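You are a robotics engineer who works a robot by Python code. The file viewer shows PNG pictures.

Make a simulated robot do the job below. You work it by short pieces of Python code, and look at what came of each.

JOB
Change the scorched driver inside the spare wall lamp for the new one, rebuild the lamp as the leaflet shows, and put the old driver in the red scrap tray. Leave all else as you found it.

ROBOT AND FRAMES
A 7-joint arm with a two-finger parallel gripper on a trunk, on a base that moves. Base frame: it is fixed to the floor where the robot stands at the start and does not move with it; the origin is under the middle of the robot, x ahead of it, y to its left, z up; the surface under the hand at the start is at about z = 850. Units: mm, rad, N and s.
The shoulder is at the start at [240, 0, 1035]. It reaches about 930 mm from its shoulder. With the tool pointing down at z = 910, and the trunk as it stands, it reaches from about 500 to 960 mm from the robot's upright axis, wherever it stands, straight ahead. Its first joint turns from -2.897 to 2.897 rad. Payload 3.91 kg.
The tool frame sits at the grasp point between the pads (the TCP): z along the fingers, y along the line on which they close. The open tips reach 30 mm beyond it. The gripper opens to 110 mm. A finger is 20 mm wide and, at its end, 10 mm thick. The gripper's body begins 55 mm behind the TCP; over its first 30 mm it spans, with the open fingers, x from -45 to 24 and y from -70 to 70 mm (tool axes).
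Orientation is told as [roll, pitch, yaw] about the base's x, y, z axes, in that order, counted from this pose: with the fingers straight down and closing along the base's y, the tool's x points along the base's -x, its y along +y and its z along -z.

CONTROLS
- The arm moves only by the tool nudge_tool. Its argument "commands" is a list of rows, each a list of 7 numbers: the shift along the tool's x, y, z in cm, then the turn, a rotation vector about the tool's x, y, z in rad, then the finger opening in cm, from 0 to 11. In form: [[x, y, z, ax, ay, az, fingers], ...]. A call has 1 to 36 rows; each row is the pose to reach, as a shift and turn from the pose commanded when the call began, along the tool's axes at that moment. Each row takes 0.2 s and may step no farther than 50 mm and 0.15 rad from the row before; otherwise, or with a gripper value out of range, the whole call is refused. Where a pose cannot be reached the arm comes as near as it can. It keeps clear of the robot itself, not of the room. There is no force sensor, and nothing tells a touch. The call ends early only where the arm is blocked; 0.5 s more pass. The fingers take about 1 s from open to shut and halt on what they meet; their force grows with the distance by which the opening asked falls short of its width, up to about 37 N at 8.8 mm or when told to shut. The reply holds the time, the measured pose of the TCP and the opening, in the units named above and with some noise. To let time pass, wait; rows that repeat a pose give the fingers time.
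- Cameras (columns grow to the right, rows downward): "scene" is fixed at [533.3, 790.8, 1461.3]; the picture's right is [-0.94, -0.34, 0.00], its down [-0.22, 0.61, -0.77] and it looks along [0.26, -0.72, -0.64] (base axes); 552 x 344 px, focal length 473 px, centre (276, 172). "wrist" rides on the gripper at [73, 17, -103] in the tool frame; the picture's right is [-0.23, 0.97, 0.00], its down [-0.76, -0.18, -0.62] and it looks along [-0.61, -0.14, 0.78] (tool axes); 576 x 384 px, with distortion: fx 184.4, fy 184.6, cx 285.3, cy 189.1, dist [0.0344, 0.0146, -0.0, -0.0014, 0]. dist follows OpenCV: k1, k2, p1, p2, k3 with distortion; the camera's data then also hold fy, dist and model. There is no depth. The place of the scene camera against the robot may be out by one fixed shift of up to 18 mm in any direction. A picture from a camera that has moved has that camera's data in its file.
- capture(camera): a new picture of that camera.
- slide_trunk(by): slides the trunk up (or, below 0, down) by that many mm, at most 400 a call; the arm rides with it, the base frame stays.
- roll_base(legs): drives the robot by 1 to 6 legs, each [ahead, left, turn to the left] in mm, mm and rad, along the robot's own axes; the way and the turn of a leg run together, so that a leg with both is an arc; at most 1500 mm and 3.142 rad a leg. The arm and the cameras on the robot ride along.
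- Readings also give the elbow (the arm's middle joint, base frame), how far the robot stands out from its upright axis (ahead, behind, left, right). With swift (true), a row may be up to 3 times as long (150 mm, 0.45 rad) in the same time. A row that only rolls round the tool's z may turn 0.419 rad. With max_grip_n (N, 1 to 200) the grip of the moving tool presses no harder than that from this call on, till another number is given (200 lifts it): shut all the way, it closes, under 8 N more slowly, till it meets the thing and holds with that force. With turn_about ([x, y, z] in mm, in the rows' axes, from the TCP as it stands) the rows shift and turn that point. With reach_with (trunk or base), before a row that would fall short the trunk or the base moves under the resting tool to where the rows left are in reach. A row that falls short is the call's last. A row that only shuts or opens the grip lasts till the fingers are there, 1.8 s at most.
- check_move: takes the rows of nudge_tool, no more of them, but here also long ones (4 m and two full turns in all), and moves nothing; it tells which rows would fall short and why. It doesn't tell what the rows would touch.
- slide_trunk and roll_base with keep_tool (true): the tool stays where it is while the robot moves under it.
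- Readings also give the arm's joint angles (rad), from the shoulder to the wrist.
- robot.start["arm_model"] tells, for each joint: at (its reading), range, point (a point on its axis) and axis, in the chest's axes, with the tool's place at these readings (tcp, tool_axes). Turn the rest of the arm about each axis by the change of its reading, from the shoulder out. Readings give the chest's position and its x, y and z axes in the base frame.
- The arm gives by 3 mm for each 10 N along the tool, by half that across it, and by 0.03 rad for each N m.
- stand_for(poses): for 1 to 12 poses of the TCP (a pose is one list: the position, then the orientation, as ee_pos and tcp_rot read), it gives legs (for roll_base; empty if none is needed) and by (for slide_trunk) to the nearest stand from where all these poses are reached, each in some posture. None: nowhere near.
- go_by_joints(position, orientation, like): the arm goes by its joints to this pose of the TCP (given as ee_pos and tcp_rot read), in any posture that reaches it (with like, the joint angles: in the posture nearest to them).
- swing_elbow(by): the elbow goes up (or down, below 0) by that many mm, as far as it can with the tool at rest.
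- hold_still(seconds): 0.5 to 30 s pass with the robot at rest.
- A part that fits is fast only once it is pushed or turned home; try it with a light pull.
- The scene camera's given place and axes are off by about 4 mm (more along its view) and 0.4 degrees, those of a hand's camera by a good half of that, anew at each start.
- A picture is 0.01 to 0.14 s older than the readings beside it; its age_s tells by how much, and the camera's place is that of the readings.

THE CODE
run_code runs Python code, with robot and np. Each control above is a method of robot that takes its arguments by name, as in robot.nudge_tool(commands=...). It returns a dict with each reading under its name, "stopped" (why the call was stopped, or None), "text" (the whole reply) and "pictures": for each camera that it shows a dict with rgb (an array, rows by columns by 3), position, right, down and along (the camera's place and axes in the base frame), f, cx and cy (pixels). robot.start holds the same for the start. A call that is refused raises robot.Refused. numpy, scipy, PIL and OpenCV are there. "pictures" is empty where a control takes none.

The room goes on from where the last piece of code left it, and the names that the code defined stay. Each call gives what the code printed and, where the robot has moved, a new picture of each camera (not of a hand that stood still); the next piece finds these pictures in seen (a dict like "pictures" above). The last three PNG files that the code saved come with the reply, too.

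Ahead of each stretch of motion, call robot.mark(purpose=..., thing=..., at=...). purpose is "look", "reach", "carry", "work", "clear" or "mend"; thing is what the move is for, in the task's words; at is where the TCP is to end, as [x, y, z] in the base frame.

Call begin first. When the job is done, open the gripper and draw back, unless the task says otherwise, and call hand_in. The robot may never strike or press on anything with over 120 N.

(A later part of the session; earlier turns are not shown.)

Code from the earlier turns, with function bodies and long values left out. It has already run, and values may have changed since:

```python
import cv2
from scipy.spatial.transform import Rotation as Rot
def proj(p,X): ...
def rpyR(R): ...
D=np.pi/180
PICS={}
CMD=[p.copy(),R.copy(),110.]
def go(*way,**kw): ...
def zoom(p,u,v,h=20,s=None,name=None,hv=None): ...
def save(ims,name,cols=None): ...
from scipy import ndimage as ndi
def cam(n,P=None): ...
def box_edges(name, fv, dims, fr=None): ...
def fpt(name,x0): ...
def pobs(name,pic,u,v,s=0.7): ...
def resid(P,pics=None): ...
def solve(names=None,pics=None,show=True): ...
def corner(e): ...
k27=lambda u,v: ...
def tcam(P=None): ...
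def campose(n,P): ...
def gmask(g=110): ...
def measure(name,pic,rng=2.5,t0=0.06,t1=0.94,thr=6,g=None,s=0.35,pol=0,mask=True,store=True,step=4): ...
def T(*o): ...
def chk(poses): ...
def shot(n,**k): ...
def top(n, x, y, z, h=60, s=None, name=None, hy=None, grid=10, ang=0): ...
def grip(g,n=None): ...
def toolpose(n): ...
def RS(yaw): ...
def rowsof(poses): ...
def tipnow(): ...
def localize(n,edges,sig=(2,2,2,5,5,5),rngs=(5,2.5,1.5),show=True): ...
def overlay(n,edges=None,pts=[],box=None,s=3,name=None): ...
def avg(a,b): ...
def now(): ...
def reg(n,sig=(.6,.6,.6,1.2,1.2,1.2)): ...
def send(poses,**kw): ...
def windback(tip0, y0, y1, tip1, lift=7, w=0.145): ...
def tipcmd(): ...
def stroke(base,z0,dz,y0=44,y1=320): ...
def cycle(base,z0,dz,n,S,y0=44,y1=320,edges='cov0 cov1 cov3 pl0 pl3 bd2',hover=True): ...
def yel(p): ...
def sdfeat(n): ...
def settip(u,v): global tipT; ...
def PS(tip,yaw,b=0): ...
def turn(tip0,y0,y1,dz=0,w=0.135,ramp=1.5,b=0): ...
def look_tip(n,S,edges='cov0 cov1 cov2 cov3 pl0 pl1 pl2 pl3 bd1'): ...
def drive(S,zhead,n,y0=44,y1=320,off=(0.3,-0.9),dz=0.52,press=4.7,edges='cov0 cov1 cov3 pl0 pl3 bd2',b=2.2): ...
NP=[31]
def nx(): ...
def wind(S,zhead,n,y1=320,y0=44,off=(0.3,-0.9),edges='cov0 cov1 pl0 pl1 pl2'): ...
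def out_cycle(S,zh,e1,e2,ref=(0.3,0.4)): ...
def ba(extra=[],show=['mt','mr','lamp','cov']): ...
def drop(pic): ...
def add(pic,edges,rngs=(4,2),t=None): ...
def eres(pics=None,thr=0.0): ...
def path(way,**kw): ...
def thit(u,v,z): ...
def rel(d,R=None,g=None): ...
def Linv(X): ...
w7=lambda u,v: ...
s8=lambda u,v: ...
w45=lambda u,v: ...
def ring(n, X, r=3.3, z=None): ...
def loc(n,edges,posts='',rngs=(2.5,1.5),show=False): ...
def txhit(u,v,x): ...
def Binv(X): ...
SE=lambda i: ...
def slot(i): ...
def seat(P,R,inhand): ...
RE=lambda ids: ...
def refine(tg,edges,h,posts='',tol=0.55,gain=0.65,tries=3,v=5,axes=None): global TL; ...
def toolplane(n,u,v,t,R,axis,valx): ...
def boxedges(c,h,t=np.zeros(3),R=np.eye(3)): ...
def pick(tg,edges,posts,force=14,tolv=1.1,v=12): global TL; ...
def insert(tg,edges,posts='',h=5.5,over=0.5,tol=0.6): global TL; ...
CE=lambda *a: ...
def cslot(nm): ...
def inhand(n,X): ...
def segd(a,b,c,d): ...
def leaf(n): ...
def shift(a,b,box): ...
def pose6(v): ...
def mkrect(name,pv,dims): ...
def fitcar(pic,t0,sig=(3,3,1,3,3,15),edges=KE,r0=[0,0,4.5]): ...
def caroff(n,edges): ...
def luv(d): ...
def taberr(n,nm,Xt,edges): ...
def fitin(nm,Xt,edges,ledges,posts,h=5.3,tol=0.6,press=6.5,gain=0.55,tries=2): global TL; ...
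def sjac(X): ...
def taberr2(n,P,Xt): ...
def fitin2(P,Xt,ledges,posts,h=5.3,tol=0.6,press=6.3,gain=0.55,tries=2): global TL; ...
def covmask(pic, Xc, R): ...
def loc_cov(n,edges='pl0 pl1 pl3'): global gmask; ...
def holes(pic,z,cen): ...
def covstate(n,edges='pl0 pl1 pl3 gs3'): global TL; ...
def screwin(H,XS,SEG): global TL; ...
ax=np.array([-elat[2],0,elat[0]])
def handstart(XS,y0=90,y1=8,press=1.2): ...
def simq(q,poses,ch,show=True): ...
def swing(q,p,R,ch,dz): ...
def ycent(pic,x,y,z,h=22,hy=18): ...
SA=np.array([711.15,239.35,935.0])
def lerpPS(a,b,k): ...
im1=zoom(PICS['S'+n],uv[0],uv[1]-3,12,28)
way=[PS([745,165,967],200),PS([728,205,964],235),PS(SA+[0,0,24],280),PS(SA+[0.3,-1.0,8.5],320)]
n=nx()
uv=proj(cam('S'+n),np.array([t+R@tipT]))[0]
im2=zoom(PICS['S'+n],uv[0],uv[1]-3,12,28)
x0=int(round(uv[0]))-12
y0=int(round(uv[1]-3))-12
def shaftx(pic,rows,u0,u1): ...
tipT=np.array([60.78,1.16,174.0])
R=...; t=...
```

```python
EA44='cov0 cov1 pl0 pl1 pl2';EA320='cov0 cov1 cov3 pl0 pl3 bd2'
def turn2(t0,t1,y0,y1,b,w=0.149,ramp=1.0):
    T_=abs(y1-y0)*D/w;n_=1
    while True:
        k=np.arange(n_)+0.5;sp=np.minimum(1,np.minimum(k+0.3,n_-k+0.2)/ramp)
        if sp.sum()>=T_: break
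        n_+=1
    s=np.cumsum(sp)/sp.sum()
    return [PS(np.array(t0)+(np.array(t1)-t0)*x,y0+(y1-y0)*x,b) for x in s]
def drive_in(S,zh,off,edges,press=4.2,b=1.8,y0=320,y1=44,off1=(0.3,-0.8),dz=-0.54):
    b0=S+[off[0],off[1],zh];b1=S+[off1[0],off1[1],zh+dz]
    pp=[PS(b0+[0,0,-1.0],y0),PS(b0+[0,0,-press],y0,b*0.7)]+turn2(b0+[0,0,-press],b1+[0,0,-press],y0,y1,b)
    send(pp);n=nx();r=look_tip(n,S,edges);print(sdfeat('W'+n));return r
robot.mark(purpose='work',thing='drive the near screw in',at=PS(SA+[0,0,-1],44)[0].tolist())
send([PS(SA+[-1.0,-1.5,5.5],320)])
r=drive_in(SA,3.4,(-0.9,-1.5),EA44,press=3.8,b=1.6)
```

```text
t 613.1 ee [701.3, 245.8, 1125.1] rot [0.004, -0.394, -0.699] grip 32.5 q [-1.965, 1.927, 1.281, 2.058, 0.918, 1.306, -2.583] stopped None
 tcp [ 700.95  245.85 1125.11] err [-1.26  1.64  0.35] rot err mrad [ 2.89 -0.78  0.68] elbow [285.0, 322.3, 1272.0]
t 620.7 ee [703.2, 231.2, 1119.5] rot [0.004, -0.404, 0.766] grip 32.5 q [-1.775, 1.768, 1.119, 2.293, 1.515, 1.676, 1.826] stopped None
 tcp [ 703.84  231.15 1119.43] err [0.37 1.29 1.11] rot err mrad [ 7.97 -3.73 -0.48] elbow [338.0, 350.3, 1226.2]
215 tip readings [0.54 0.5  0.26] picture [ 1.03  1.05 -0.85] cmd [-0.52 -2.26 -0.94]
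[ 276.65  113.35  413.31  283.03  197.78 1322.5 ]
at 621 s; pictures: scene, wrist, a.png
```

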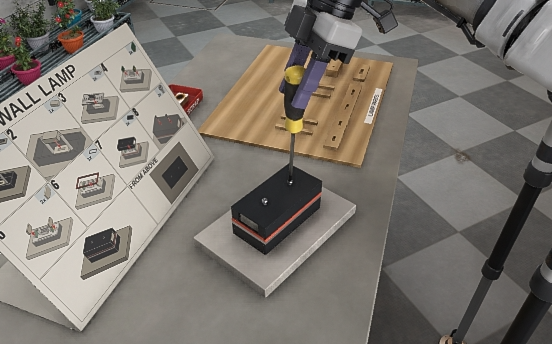

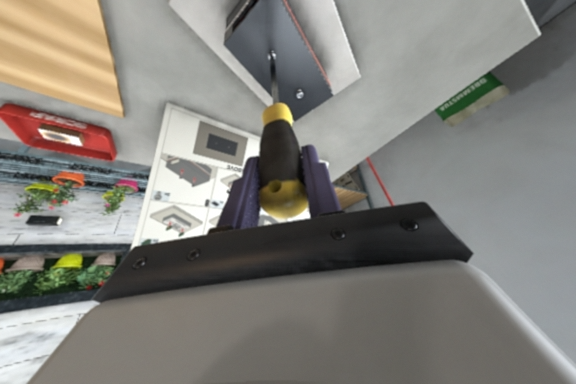

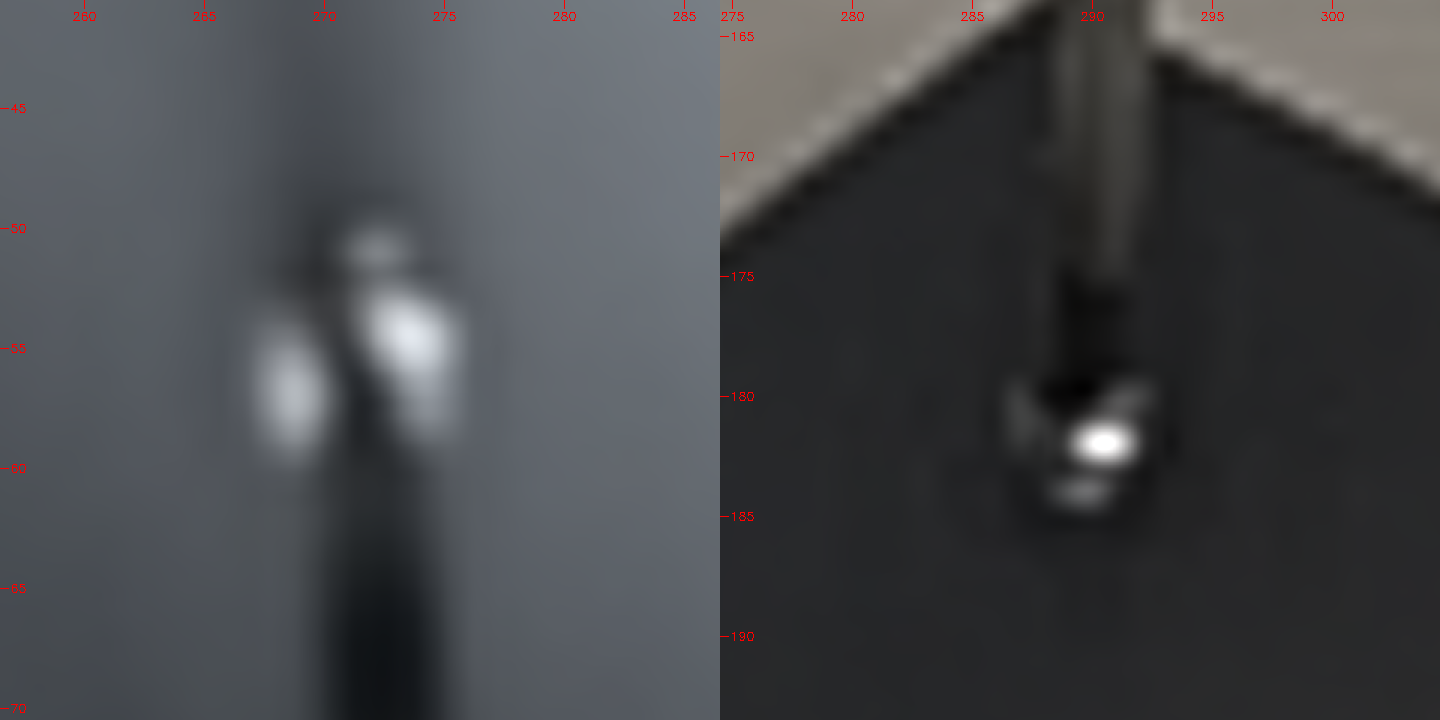

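```python
tipT=tipT-0.6*ax
def wind_in(S,zh,off,edges,y1=44,y0=320):
    base=S+[off[0],off[1],zh];cur=tipcmd();top_=base+[0,0,6.5];top0=np.r_[S[:2]+[0.3,-1.0],top_[2]]
    send([PS((cur+top0)/2,y1),PS(top0,y1)]+turn2(top0,top_,y1,y0,0,w=0.149,ramp=1.0)+[PS(base+[0,0,3],y0)])
    n=nx();r=look_tip(n,S,edges);print(sdfeat('W'+n));return r
h=wind_in(SA,2.9,(-0.7,-1.5),EA320)
n=str(NP[0]-1)
save([zoom(PICS[p],290,181,8,30) for p in['S214','S215','S'+n]],'b.png')
```

```text
t 628.5 ee [701.4, 244.5, 1124.3] rot [0.002, -0.394, -0.701] grip 32.5 q [-1.967, 1.922, 1.283, 2.058, 0.922, 1.307, -2.581] stopped None
 tcp [ 701.47  244.47 1124.14] err [-1.04  0.25 -0.43] rot err mrad [ 1.23 -0.18 -1.72] elbow [283.6, 323.6, 1269.4]
216 tip readings [-1.72 -1.04  5.47] picture [-1.21  0.52  6.29] cmd [-0.7 -1.5  5.9]
[ 275.88  113.47  401.5   282.93  197.64 1467.31]
at 628 s; pictures: scene, wrist, a.png, b.png
```

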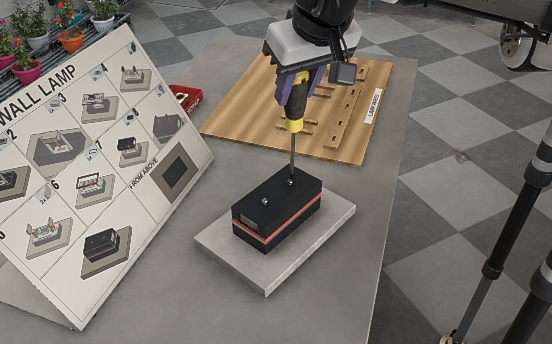

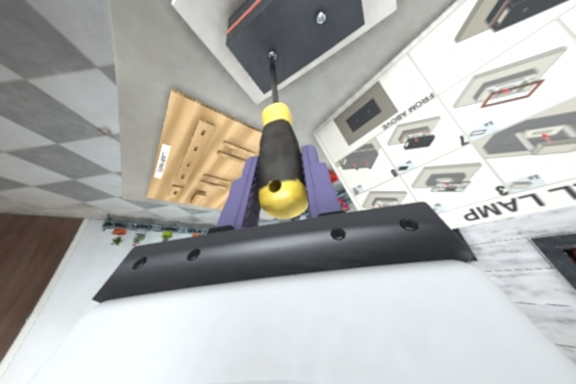

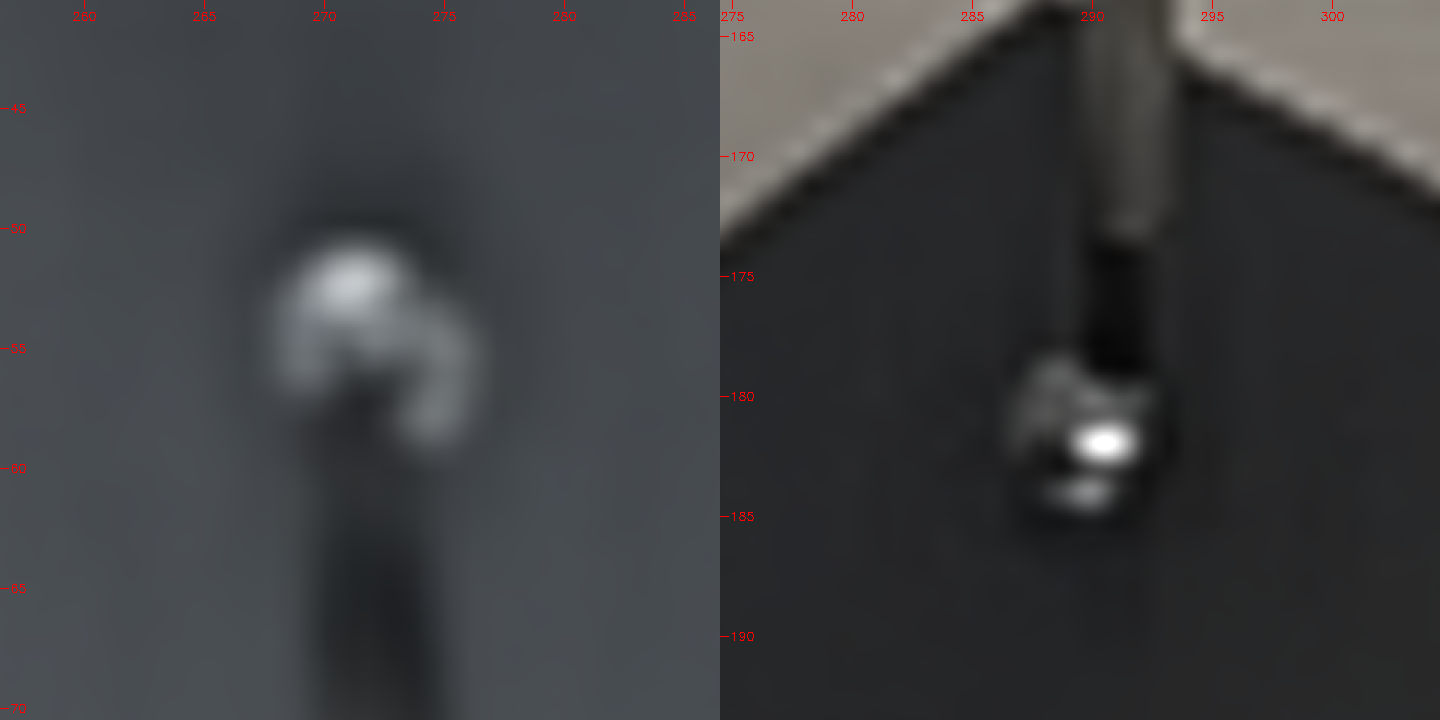

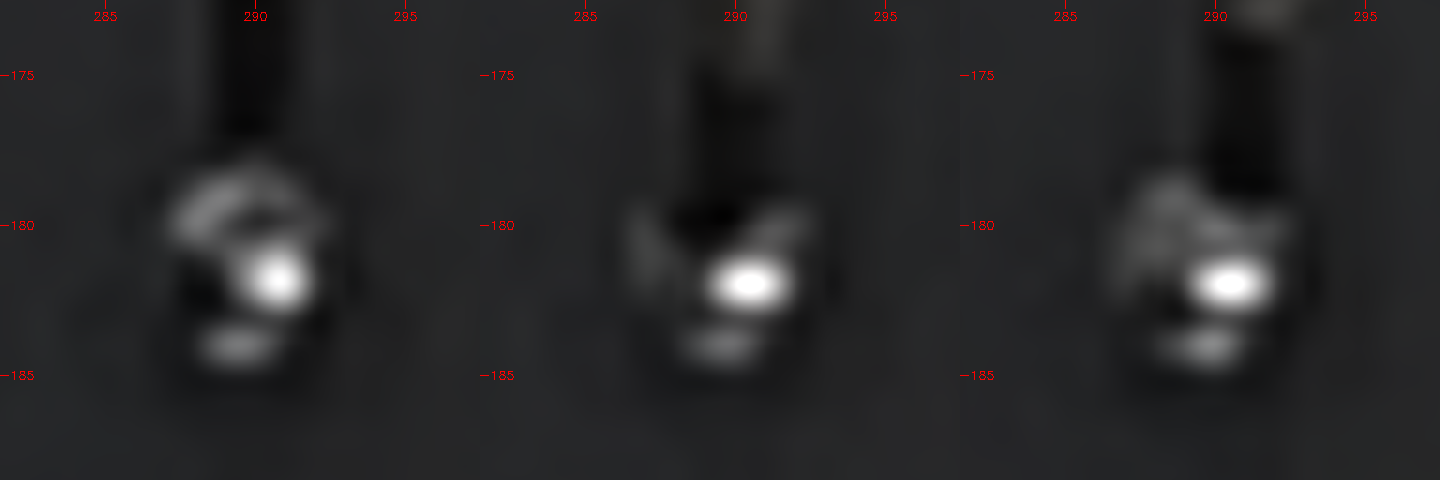

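```python
r=drive_in(SA,2.9,(0.4,-1.1),EA44,press=4.5,b=2.0)
n1=str(NP[0]-1)
if abs(r[2]-(2.36-1.9))<1.6:
    h=wind_in(SA,2.4,(0.4,-1.1),EA320)
n=str(NP[0]-1)
save([zoom(PICS[p],290,181,8,25) for p in['S215','S'+n1,'S'+n]]+[zoom(PICS[p],272,56,8,25) for p in['W215','W'+n1,'W'+n]],'b.png',3)
```

```text
t 635.9 ee [701.8, 232.0, 1118.5] rot [-0.001, -0.404, 0.773] grip 32.5 q [-1.772, 1.759, 1.121, 2.293, 1.522, 1.681, 1.82] stopped None
 tcp [ 703.72  231.76 1118.57] err [0.45 2.26 2.05] rot err mrad [ 6.06 -5.37  5.7 ] elbow [341.9, 350.4, 1221.4]
217 tip readings [ 0.67  0.8  -0.01] picture [ 1.12  1.13 -0.77] cmd [-0.72 -2.62 -2.14]
[ 276.51  113.    413.31  283.34  197.33 1362.38]
t 643.4 ee [702.1, 246.4, 1124.2] rot [0.003, -0.394, -0.702] grip 32.5 q [-1.96, 1.92, 1.283, 2.053, 0.923, 1.311, -2.583] stopped None
 tcp [ 702.76  245.99 1124.  ] err [-0.85  1.38 -0.07] rot err mrad [ 2.56 -1.   -2.6 ] elbow [284.8, 321.3, 1270.0]
218 tip readings [-0.28  0.73  5.32] picture [0.62 0.96 5.59] cmd [ 0.4 -1.1  5.4]
[ 275.66  113.    403.38  282.78  197.27 1469.19]
at 643 s; pictures: scene, wrist, a.png, b.png
```

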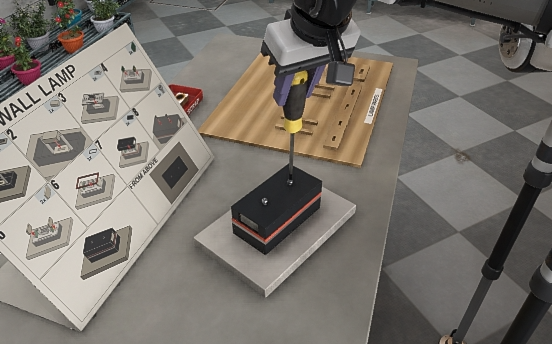

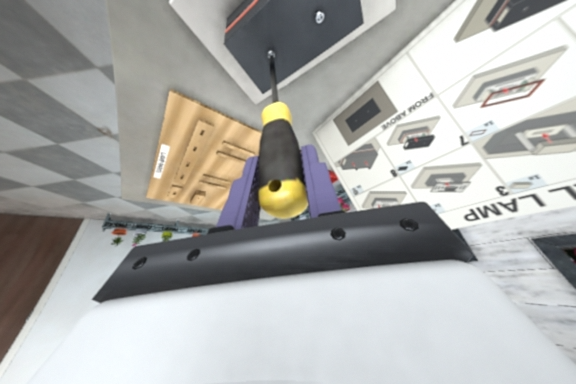

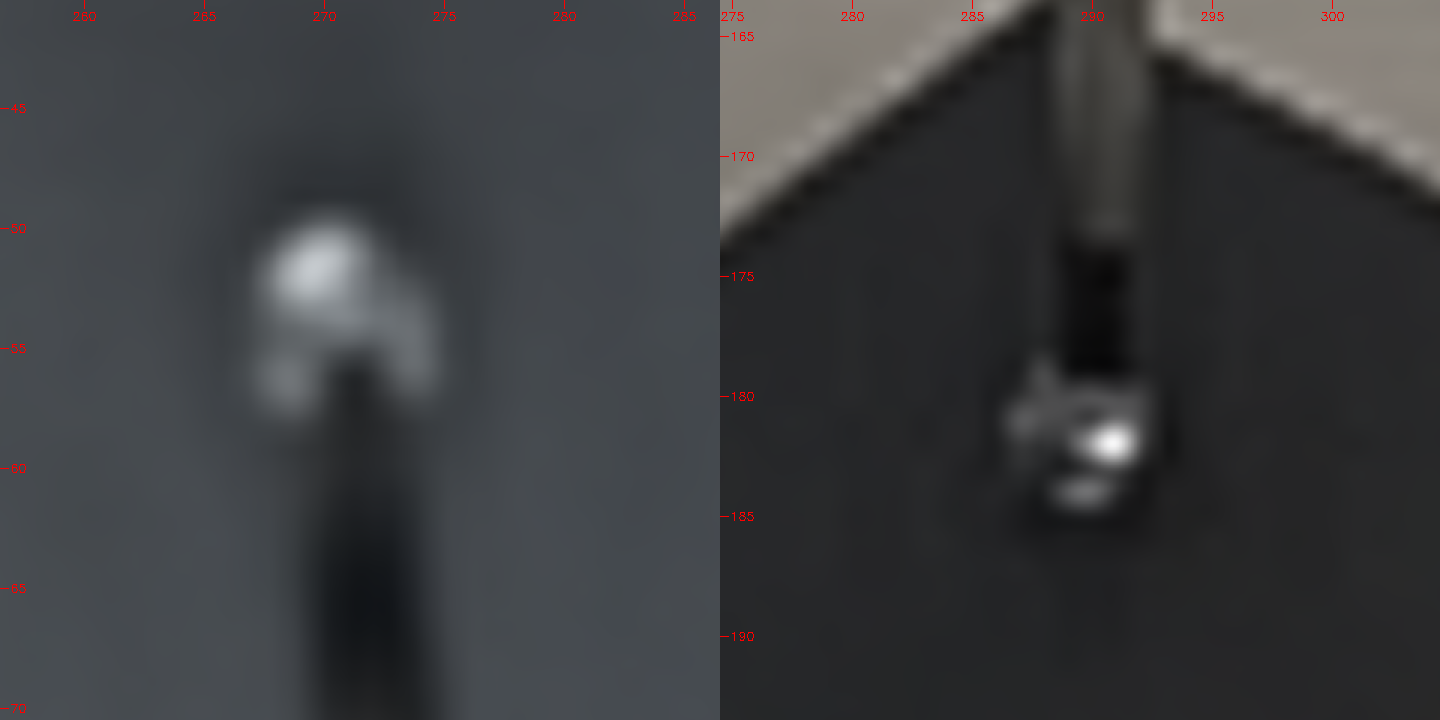

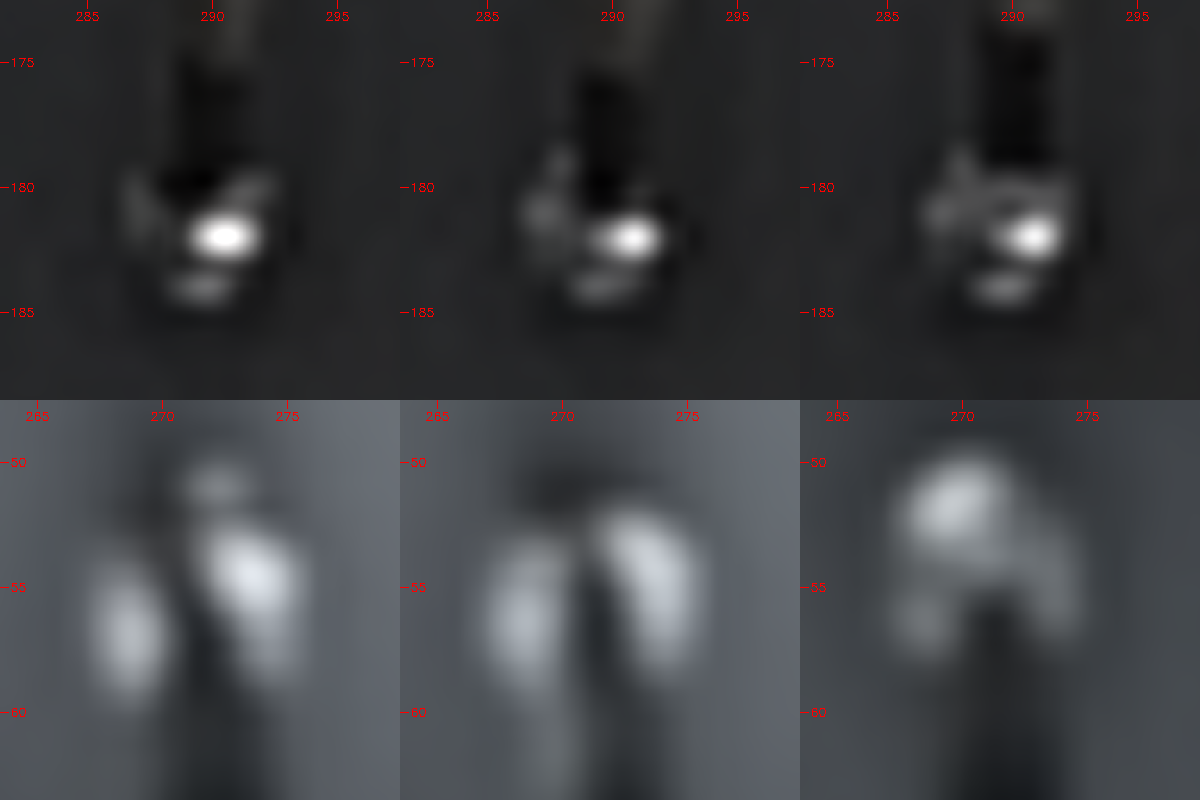

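```python
ZS=[]
def in_cycle(S,zh,h,e44,e320,off=(0.4,-1.1),ref=(0.5,0.6),wind=True,press=4.6,b=2.0,**k):
    err=h[:2]-ref
    if np.linalg.norm(err)>2.5: print('aim off');return None
    r=drive_in(S,zh,np.array(off)-0.5*err,e44,press=press,b=b,**k);ZS.append((NP[0]-1,zh,r.round(2),(tipnow()-S).round(2)))
    if abs(r[2]-(zh-0.54-3.0))>1.3: print('seat off');return None
    if not wind: return r
    return wind_in(S,zh-0.5,off,e320)
h=in_cycle(SA,2.35,h,EA44,EA320)
if h is not None: h=in_cycle(SA,1.8,h,EA44,EA320)
print(ZS)
ns=[str(z[0]) for z in ZS[-2:]]+[str(NP[0]-1)]
save([zoom(PICS['S'+p],290,181,8,25) for p in ns]+[zoom(PICS['W'+p],272,56,8,25) for p in ns],'b.png',3)
```

```text
t 650.8 ee [702.9, 230.4, 1119.4] rot [-0.004, -0.404, 0.77] grip 32.5 q [-1.773, 1.758, 1.117, 2.295, 1.522, 1.681, 1.82] stopped None
 tcp [ 703.15  230.96 1118.91] err [-0.12  1.46  3.04] rot err mrad [ 4.5  -7.2   2.39] elbow [340.0, 350.2, 1217.5]
219 tip readings [ 0.47 -0.31  0.34] picture [ 0.83  1.08 -0.63] cmd [-0.72 -2.62 -2.79]
[ 276.19  112.65  410.31  284.5   159.5  9100.  ]
t 658.3 ee [703.0, 245.6, 1123.0] rot [0.002, -0.395, -0.7] grip 32.5 q [-1.965, 1.932, 1.293, 2.058, 0.916, 1.293, -2.576] stopped None
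 tcp [ 703.14  245.01 1122.6 ] err [-0.47  0.39 -0.92] rot err mrad [ 1.93 -1.2  -0.89] elbow [282.4, 320.9, 1274.9]
220 tip readings [ 0.14 -0.36  3.93] picture [0.71 0.52 4.62] cmd [ 0.4  -1.1   4.85]
[ 275.57  112.8   390.69  282.75  196.89 1476.  ]
t 665.6 ee [703.4, 232.0, 1118.6] rot [-0.002, -0.405, 0.773] grip 32.5 q [-1.778, 1.768, 1.124, 2.297, 1.52, 1.669, 1.82] stopped None
 tcp [ 703.62  232.13 1118.46] err [0.36 2.63 3.13] rot err mrad [ 6.4  -7.91  4.91] elbow [338.5, 349.5, 1221.8]
221 tip readings [ 1.05  1.22 -0.1 ] picture [ 1.19  1.5  -1.58] cmd [-0.72 -2.62 -3.34]
[ 276.16  112.33  411.31  284.5   159.5  9100.  ]
t 673.1 ee [703.6, 245.1, 1123.3] rot [0.002, -0.399, -0.703] grip 32.4 q [-1.965, 1.936, 1.299, 2.058, 0.911, 1.286, -2.569] stopped None
 tcp [ 703.68  244.6  1122.45] err [ 0.07 -0.02 -0.52] rot err mrad [-0.72 -3.98 -4.1 ] elbow [282.6, 319.3, 1277.2]
222 tip readings [ 1.18 -1.28  3.82] picture [ 1.63 -0.18  4.42] cmd [ 0.4 -1.1  4.3]
[ 275.41  112.45  396.69  282.6   196.55 1480.62]
[(219, 2.35, array([ 0.83,  1.08, -0.63]), array([ 0.47, -0.31,  0.34])), (221, 1.8, array([ 1.19,  1.5 , -1.58]), array([ 1.05,  1.22, -0.1 ]))]
at 673 s; pictures: scene, wrist, a.png, b.png
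```

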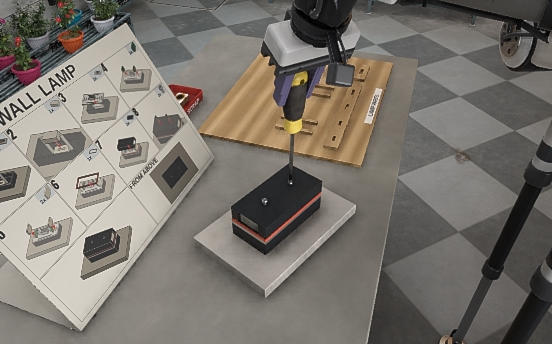

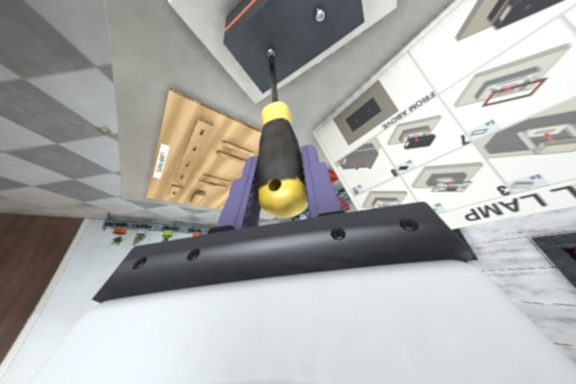

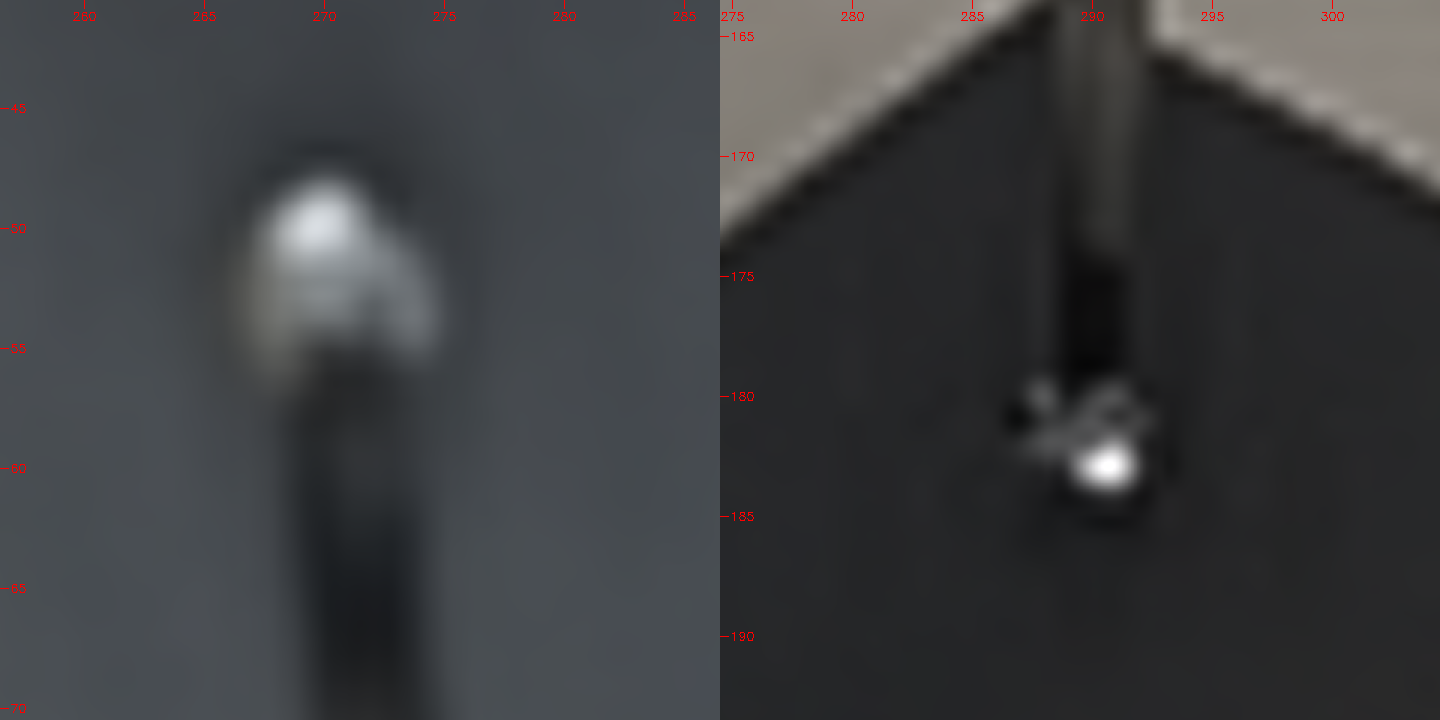

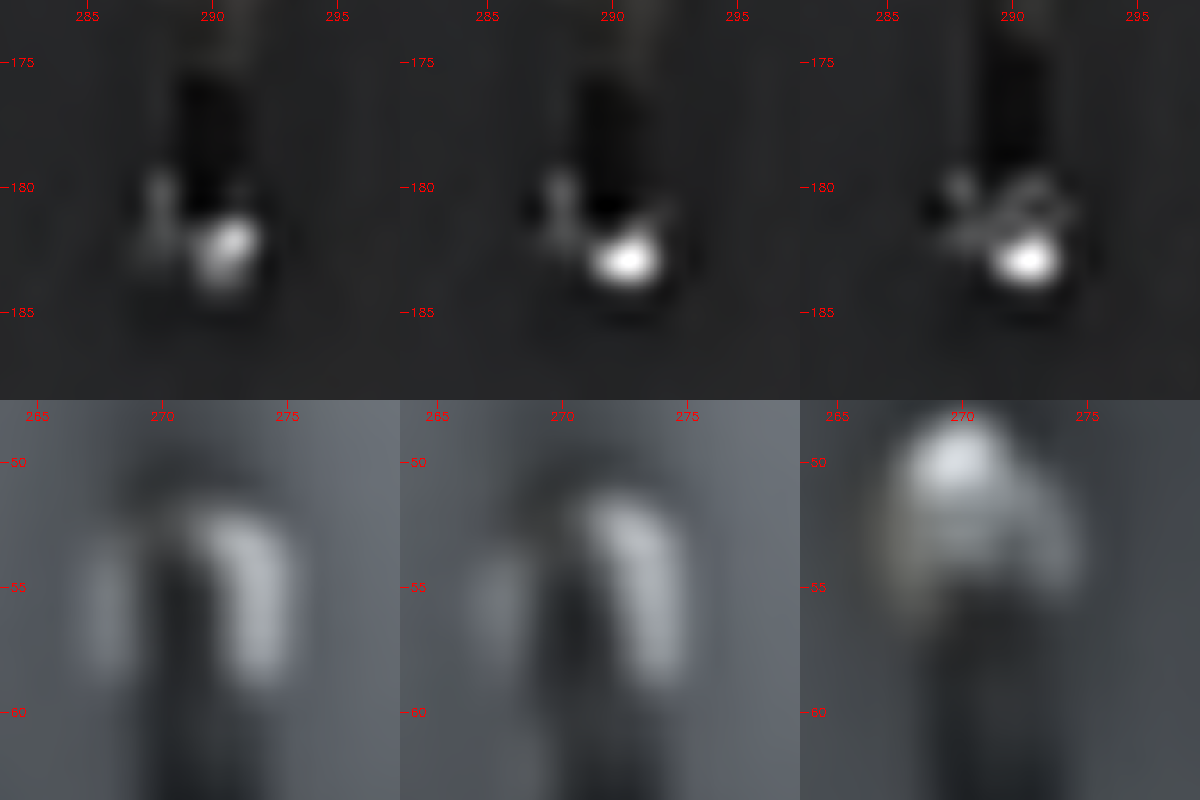

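```python
tipT=tipT+1.1*ax;settip(270.85,54.5)
t,R=toolpose('W222');print('tip-S',t+R@tipT-SA,proj(cam('S222'),np.array([t+R@tipT])),'cmd',tipcmd()-SA)
print([ (p,toolpose('W'+p)[0].round(0)) for p in['3','5','9','10','11','12','13']])
save([zoom(PICS['S'+p],290,181,8,25) for p in ['5','9','10','13','222','214']],'b.png',3)
```

```text
tipT [ 61.77   0.23 174.43] -> [ 62.34  -0.32 174.41]
tip-S [ 0.87 -0.26  3.11] [[289.35 180.39]] cmd [-0.36 -1.18  3.  ]
[('3', array([815., 241., 946.])), ('5', array([ 910., -170.,  986.])), ('9', array([ 698.,  238., 1130.])), ('10', array([ 703.,  241., 1118.])), ('11', array([ 699.,  240., 1117.])), ('12', array([ 712.,  228., 1115.])), ('13', array([ 702.,  246., 1117.]))]
at 673 s; pictures: b.png
```

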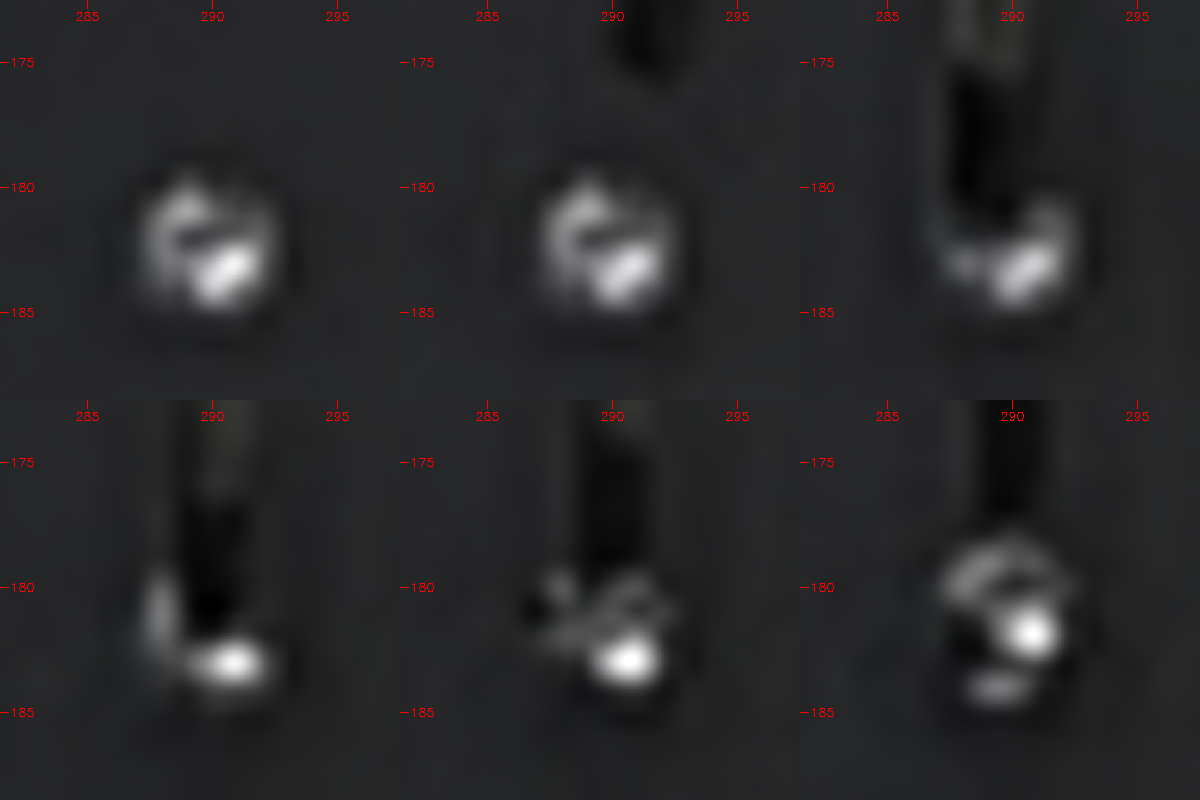

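```python
r=drive_in(SA,1.2,(-0.4,-0.75),EA44,press=5.7,b=2.2);n1=str(NP[0]-1)
if abs(r[2]+3.1)<1.3:
    h=wind_in(SA,0.7,(0.3,-1.0),EA320)
n=str(NP[0]-1)
ns=['221',n1,n]
save([zoom(PICS['S'+p],290,181,8,25) for p in ns]+[zoom(PICS['W'+p],272,56,8,25) for p in ns],'b.png',3)
```

```text
t 680.5 ee [702.0, 232.0, 1117.0] rot [-0.001, -0.401, 0.768] grip 32.4 q [-1.782, 1.768, 1.126, 2.297, 1.517, 1.665, 1.824] stopped None
 tcp [ 702.01  231.45 1117.47] err [-1.15  1.37  2.54] rot err mrad [ 3.73 -5.73  0.73] elbow [340.6, 346.9, 1224.6]
223 tip readings [-0.92 -0.74 -2.43] picture [ 0.13 -0.31 -3.35] cmd [-0.82 -2.8  -5.04]
[ 276.2   112.38  401.81  284.5   159.5  9100.  ]
t 688.1 ee [703.7, 245.8, 1123.9] rot [-0.003, -0.396, -0.697] grip 32.4 q [-1.958, 1.923, 1.288, 2.053, 0.922, 1.304, -2.583] stopped None
 tcp [ 703.62  245.98 1123.63] err [-0.65  1.18 -0.04] rot err mrad [-1.59  0.47 -0.16] elbow [288.4, 323.2, 1271.6]
224 tip readings [-0.44 -0.11  3.66] picture [0.4  0.09 3.83] cmd [ 0.3 -1.   3.7]
[ 275.47  112.5   389.56  282.39  195.99 1502.88]
at 688 s; pictures: scene, wrist, a.png, b.png
```

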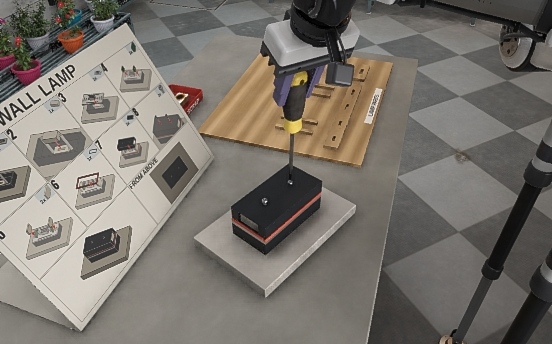

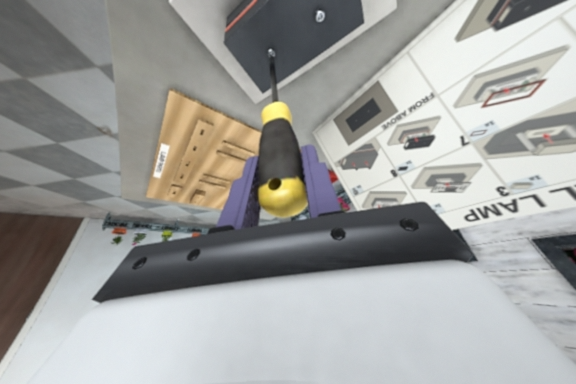

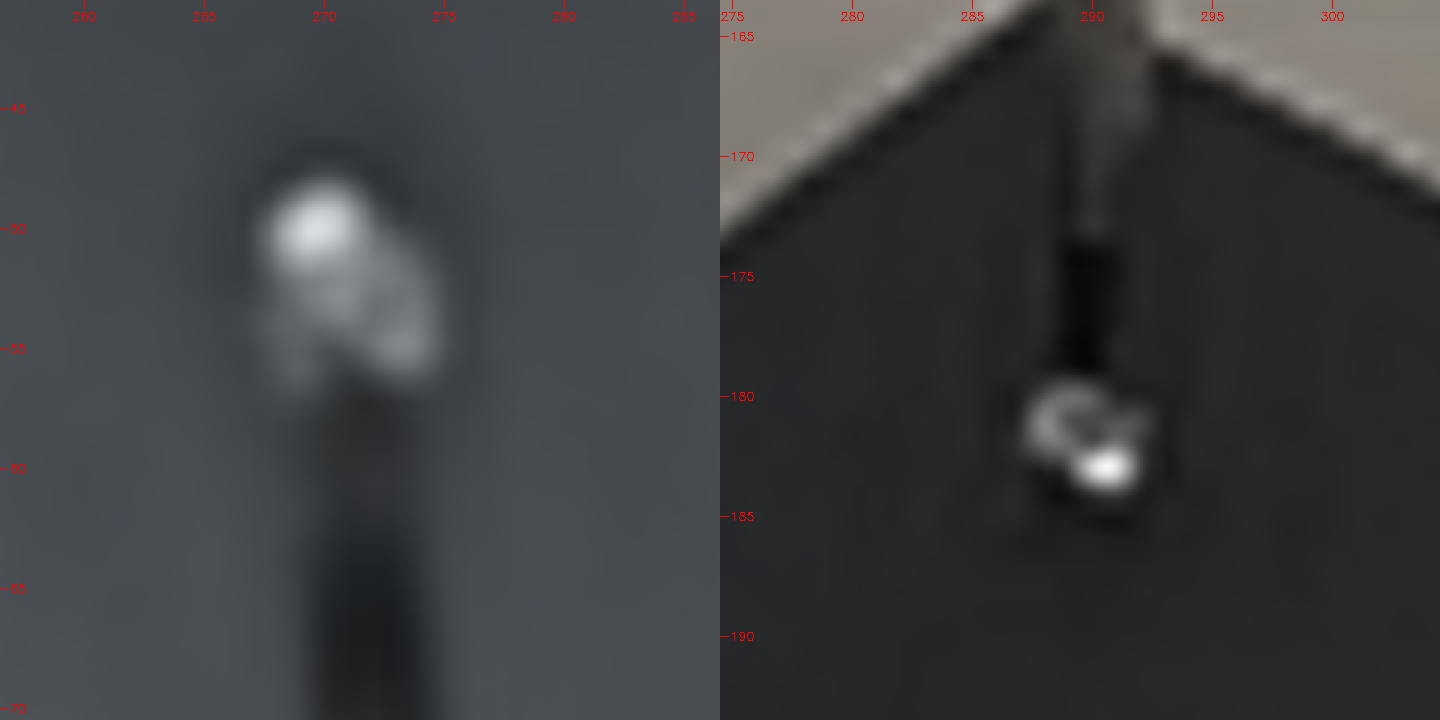

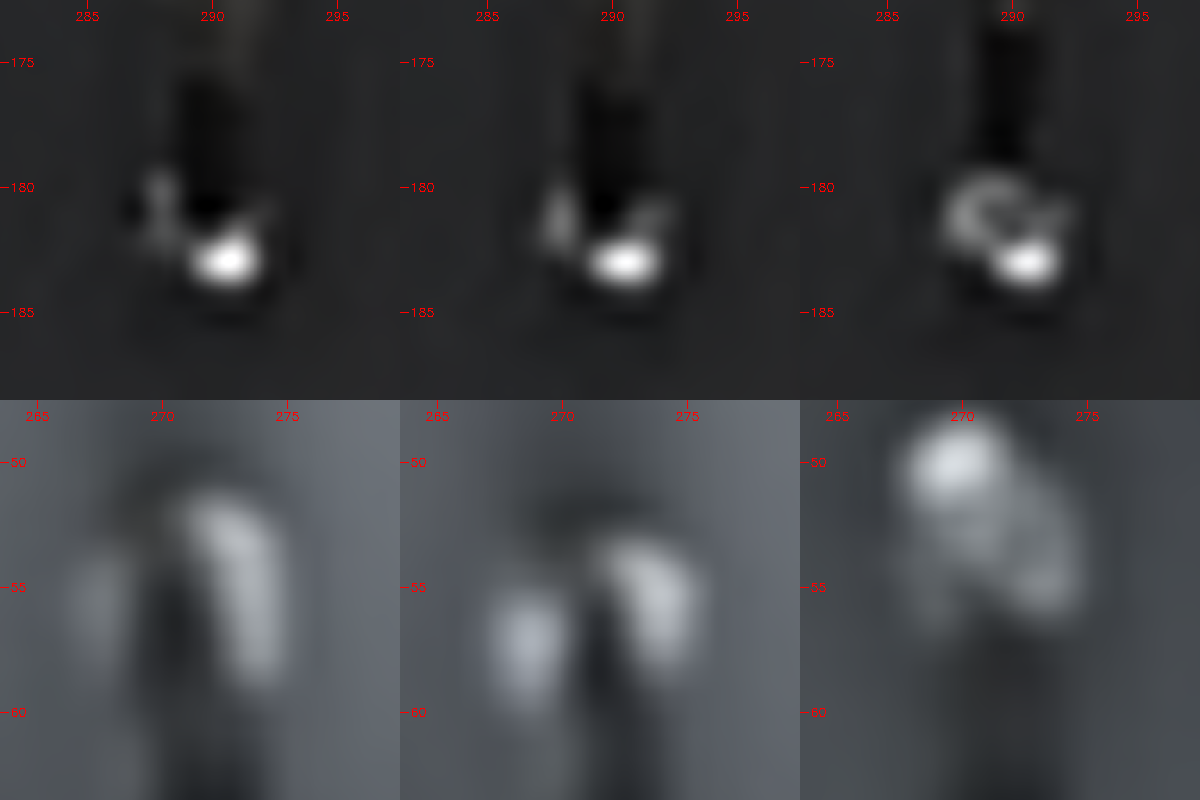

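```python
def torque():
    t,R=now();rv=Rot.from_matrix(R@CMD[1].T).as_rotvec();return rv[2]*1000
def hole(pic):
    a=np.asarray(PICS[pic]['rgb']).astype(float)[178:196,264:286];g=ndi.gaussian_filter(a[...,0]+a[...,1],1.0)
    return g
def seg(S,z0,z1,y0,y1,o0,o1,edges,b=2.2,pre=False):
    p0=S+[o0[0],o0[1],z0];p1=S+[o1[0],o1[1],z1]
    pp=([PS(p0+[0,0,4.5],y0),PS(p0,y0,b*0.7)] if pre else [])+turn2(p0,p1,y0,y1,b)
    send(pp);n=nx();r=look_tip(n,S,edges);print('yaw lag mrad',round(torque(),1),sdfeat('W'+n)[:2]);return r
r=seg(SA,-5.3,-5.65,320,134,(0.35,-0.8),(0.3,-0.8),'',pre=True)
n=str(NP[0]-1)
save([zoom(PICS['S'+p],290,181,8,25) for p in ['223',n,'5']]+[zoom(PICS['W'+p],283,195,25,8) for p in ['223','224',n]],'b.png',3)
```

```text
t 693.5 ee [719.3, 230.9, 1117.4] rot [0.0, -0.402, 2.337] grip 32.4 q [-1.471, 1.97, 1.382, 1.946, 1.25, 1.974, 0.312] stopped None
 tcp [ 719.63  231.24 1117.04] err [-0.29  0.97  2.72] rot err mrad [ 3.28  5.08 -1.38] elbow [448.1, 324.0, 1285.1]
225 tip readings [ 1.08 -0.34 -2.87] picture [ 1.08 -0.34 -2.87] cmd [ 2.3  -1.92 -5.65]
yaw lag mrad -1.4 [275.83 112.08]
at 694 s; pictures: scene, wrist, a.png, b.png
```

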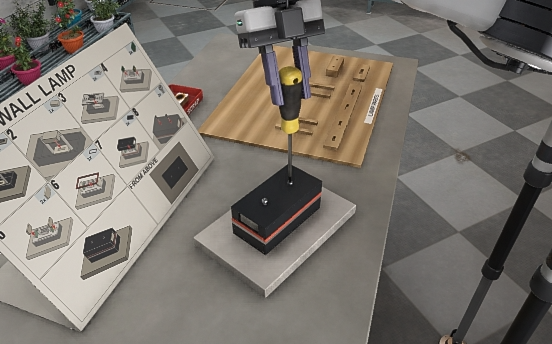

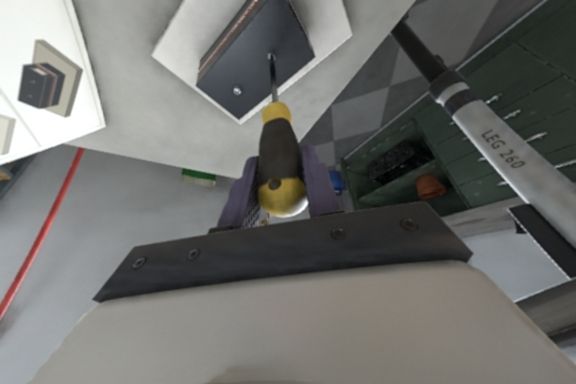

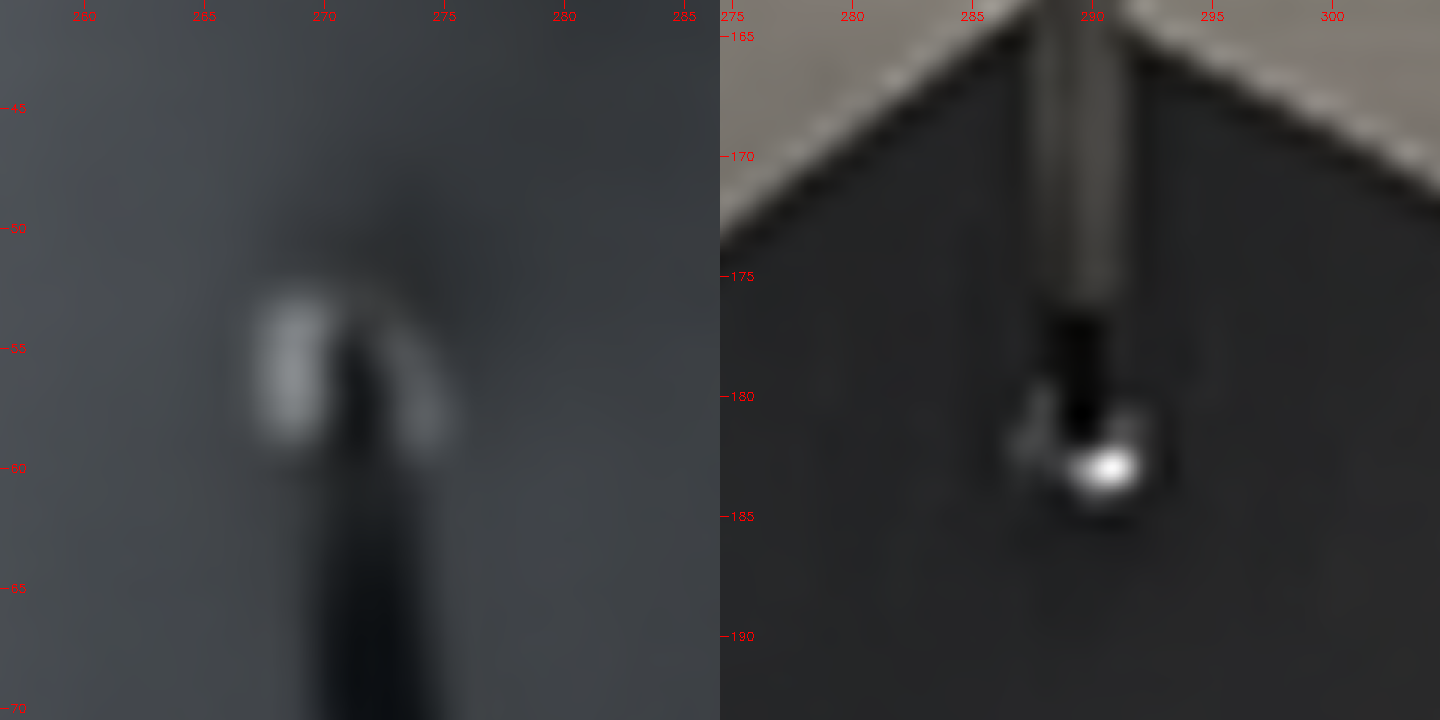

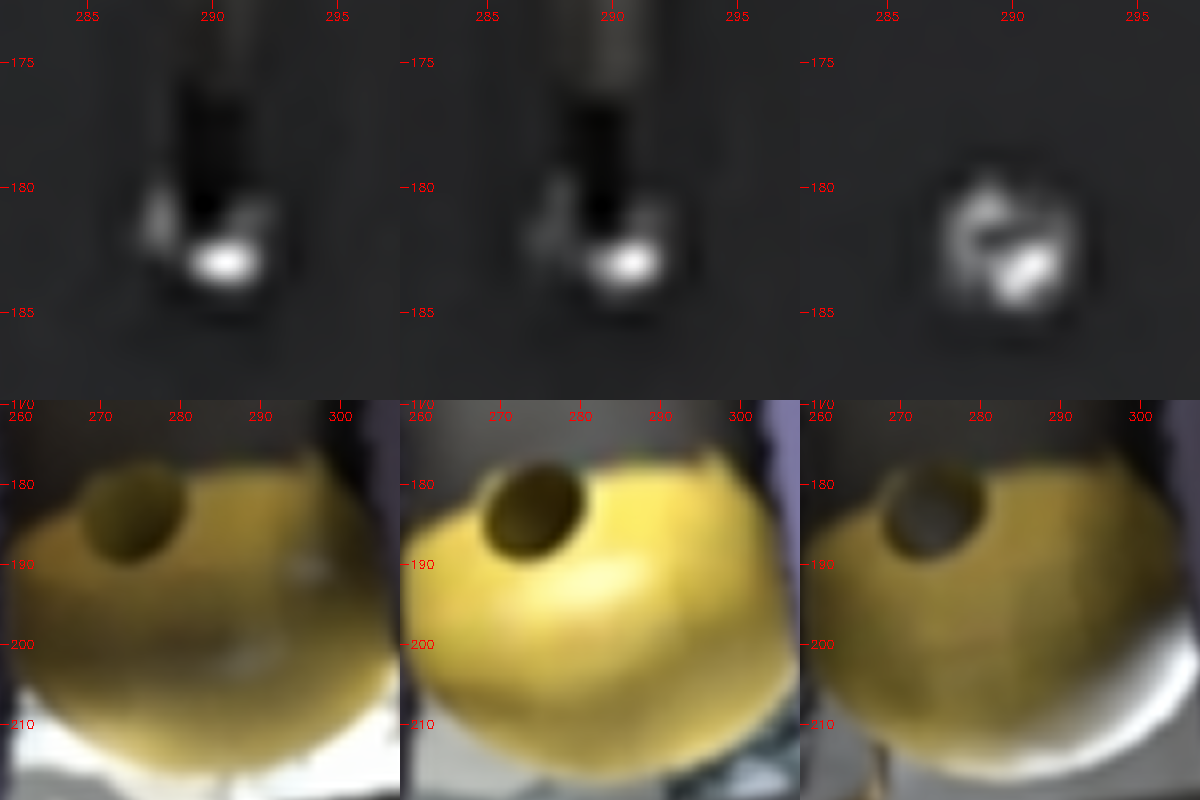

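```python
r=seg(SA,-5.65,-6.0,134,44,(0.3,-0.8),(0.3,-0.6),EA44)
n=str(NP[0]-1)
save([zoom(PICS['S'+p],290,181,8,25) for p in ['225',n,'5']]+[zoom(PICS['W'+p],283,195,25,8) for p in ['223','225',n]],'b.png',3)
```

```text
t 696.3 ee [702.7, 231.8, 1116.7] rot [-0.001, -0.403, 0.771] grip 32.4 q [-1.773, 1.758, 1.122, 2.295, 1.522, 1.679, 1.822] stopped None
 tcp [ 702.84  231.19 1116.76] err [-0.32  0.91  2.79] rot err mrad [ 4.55 -5.67  2.56] elbow [338.5, 349.3, 1218.8]
226 tip readings [-0.12 -0.83 -3.14] picture [ 0.42 -0.15 -3.73] cmd [-0.82 -2.6  -6.  ]
yaw lag mrad 2.6 [276.11 112.03]
at 696 s; pictures: scene, wrist, a.png, b.png
```

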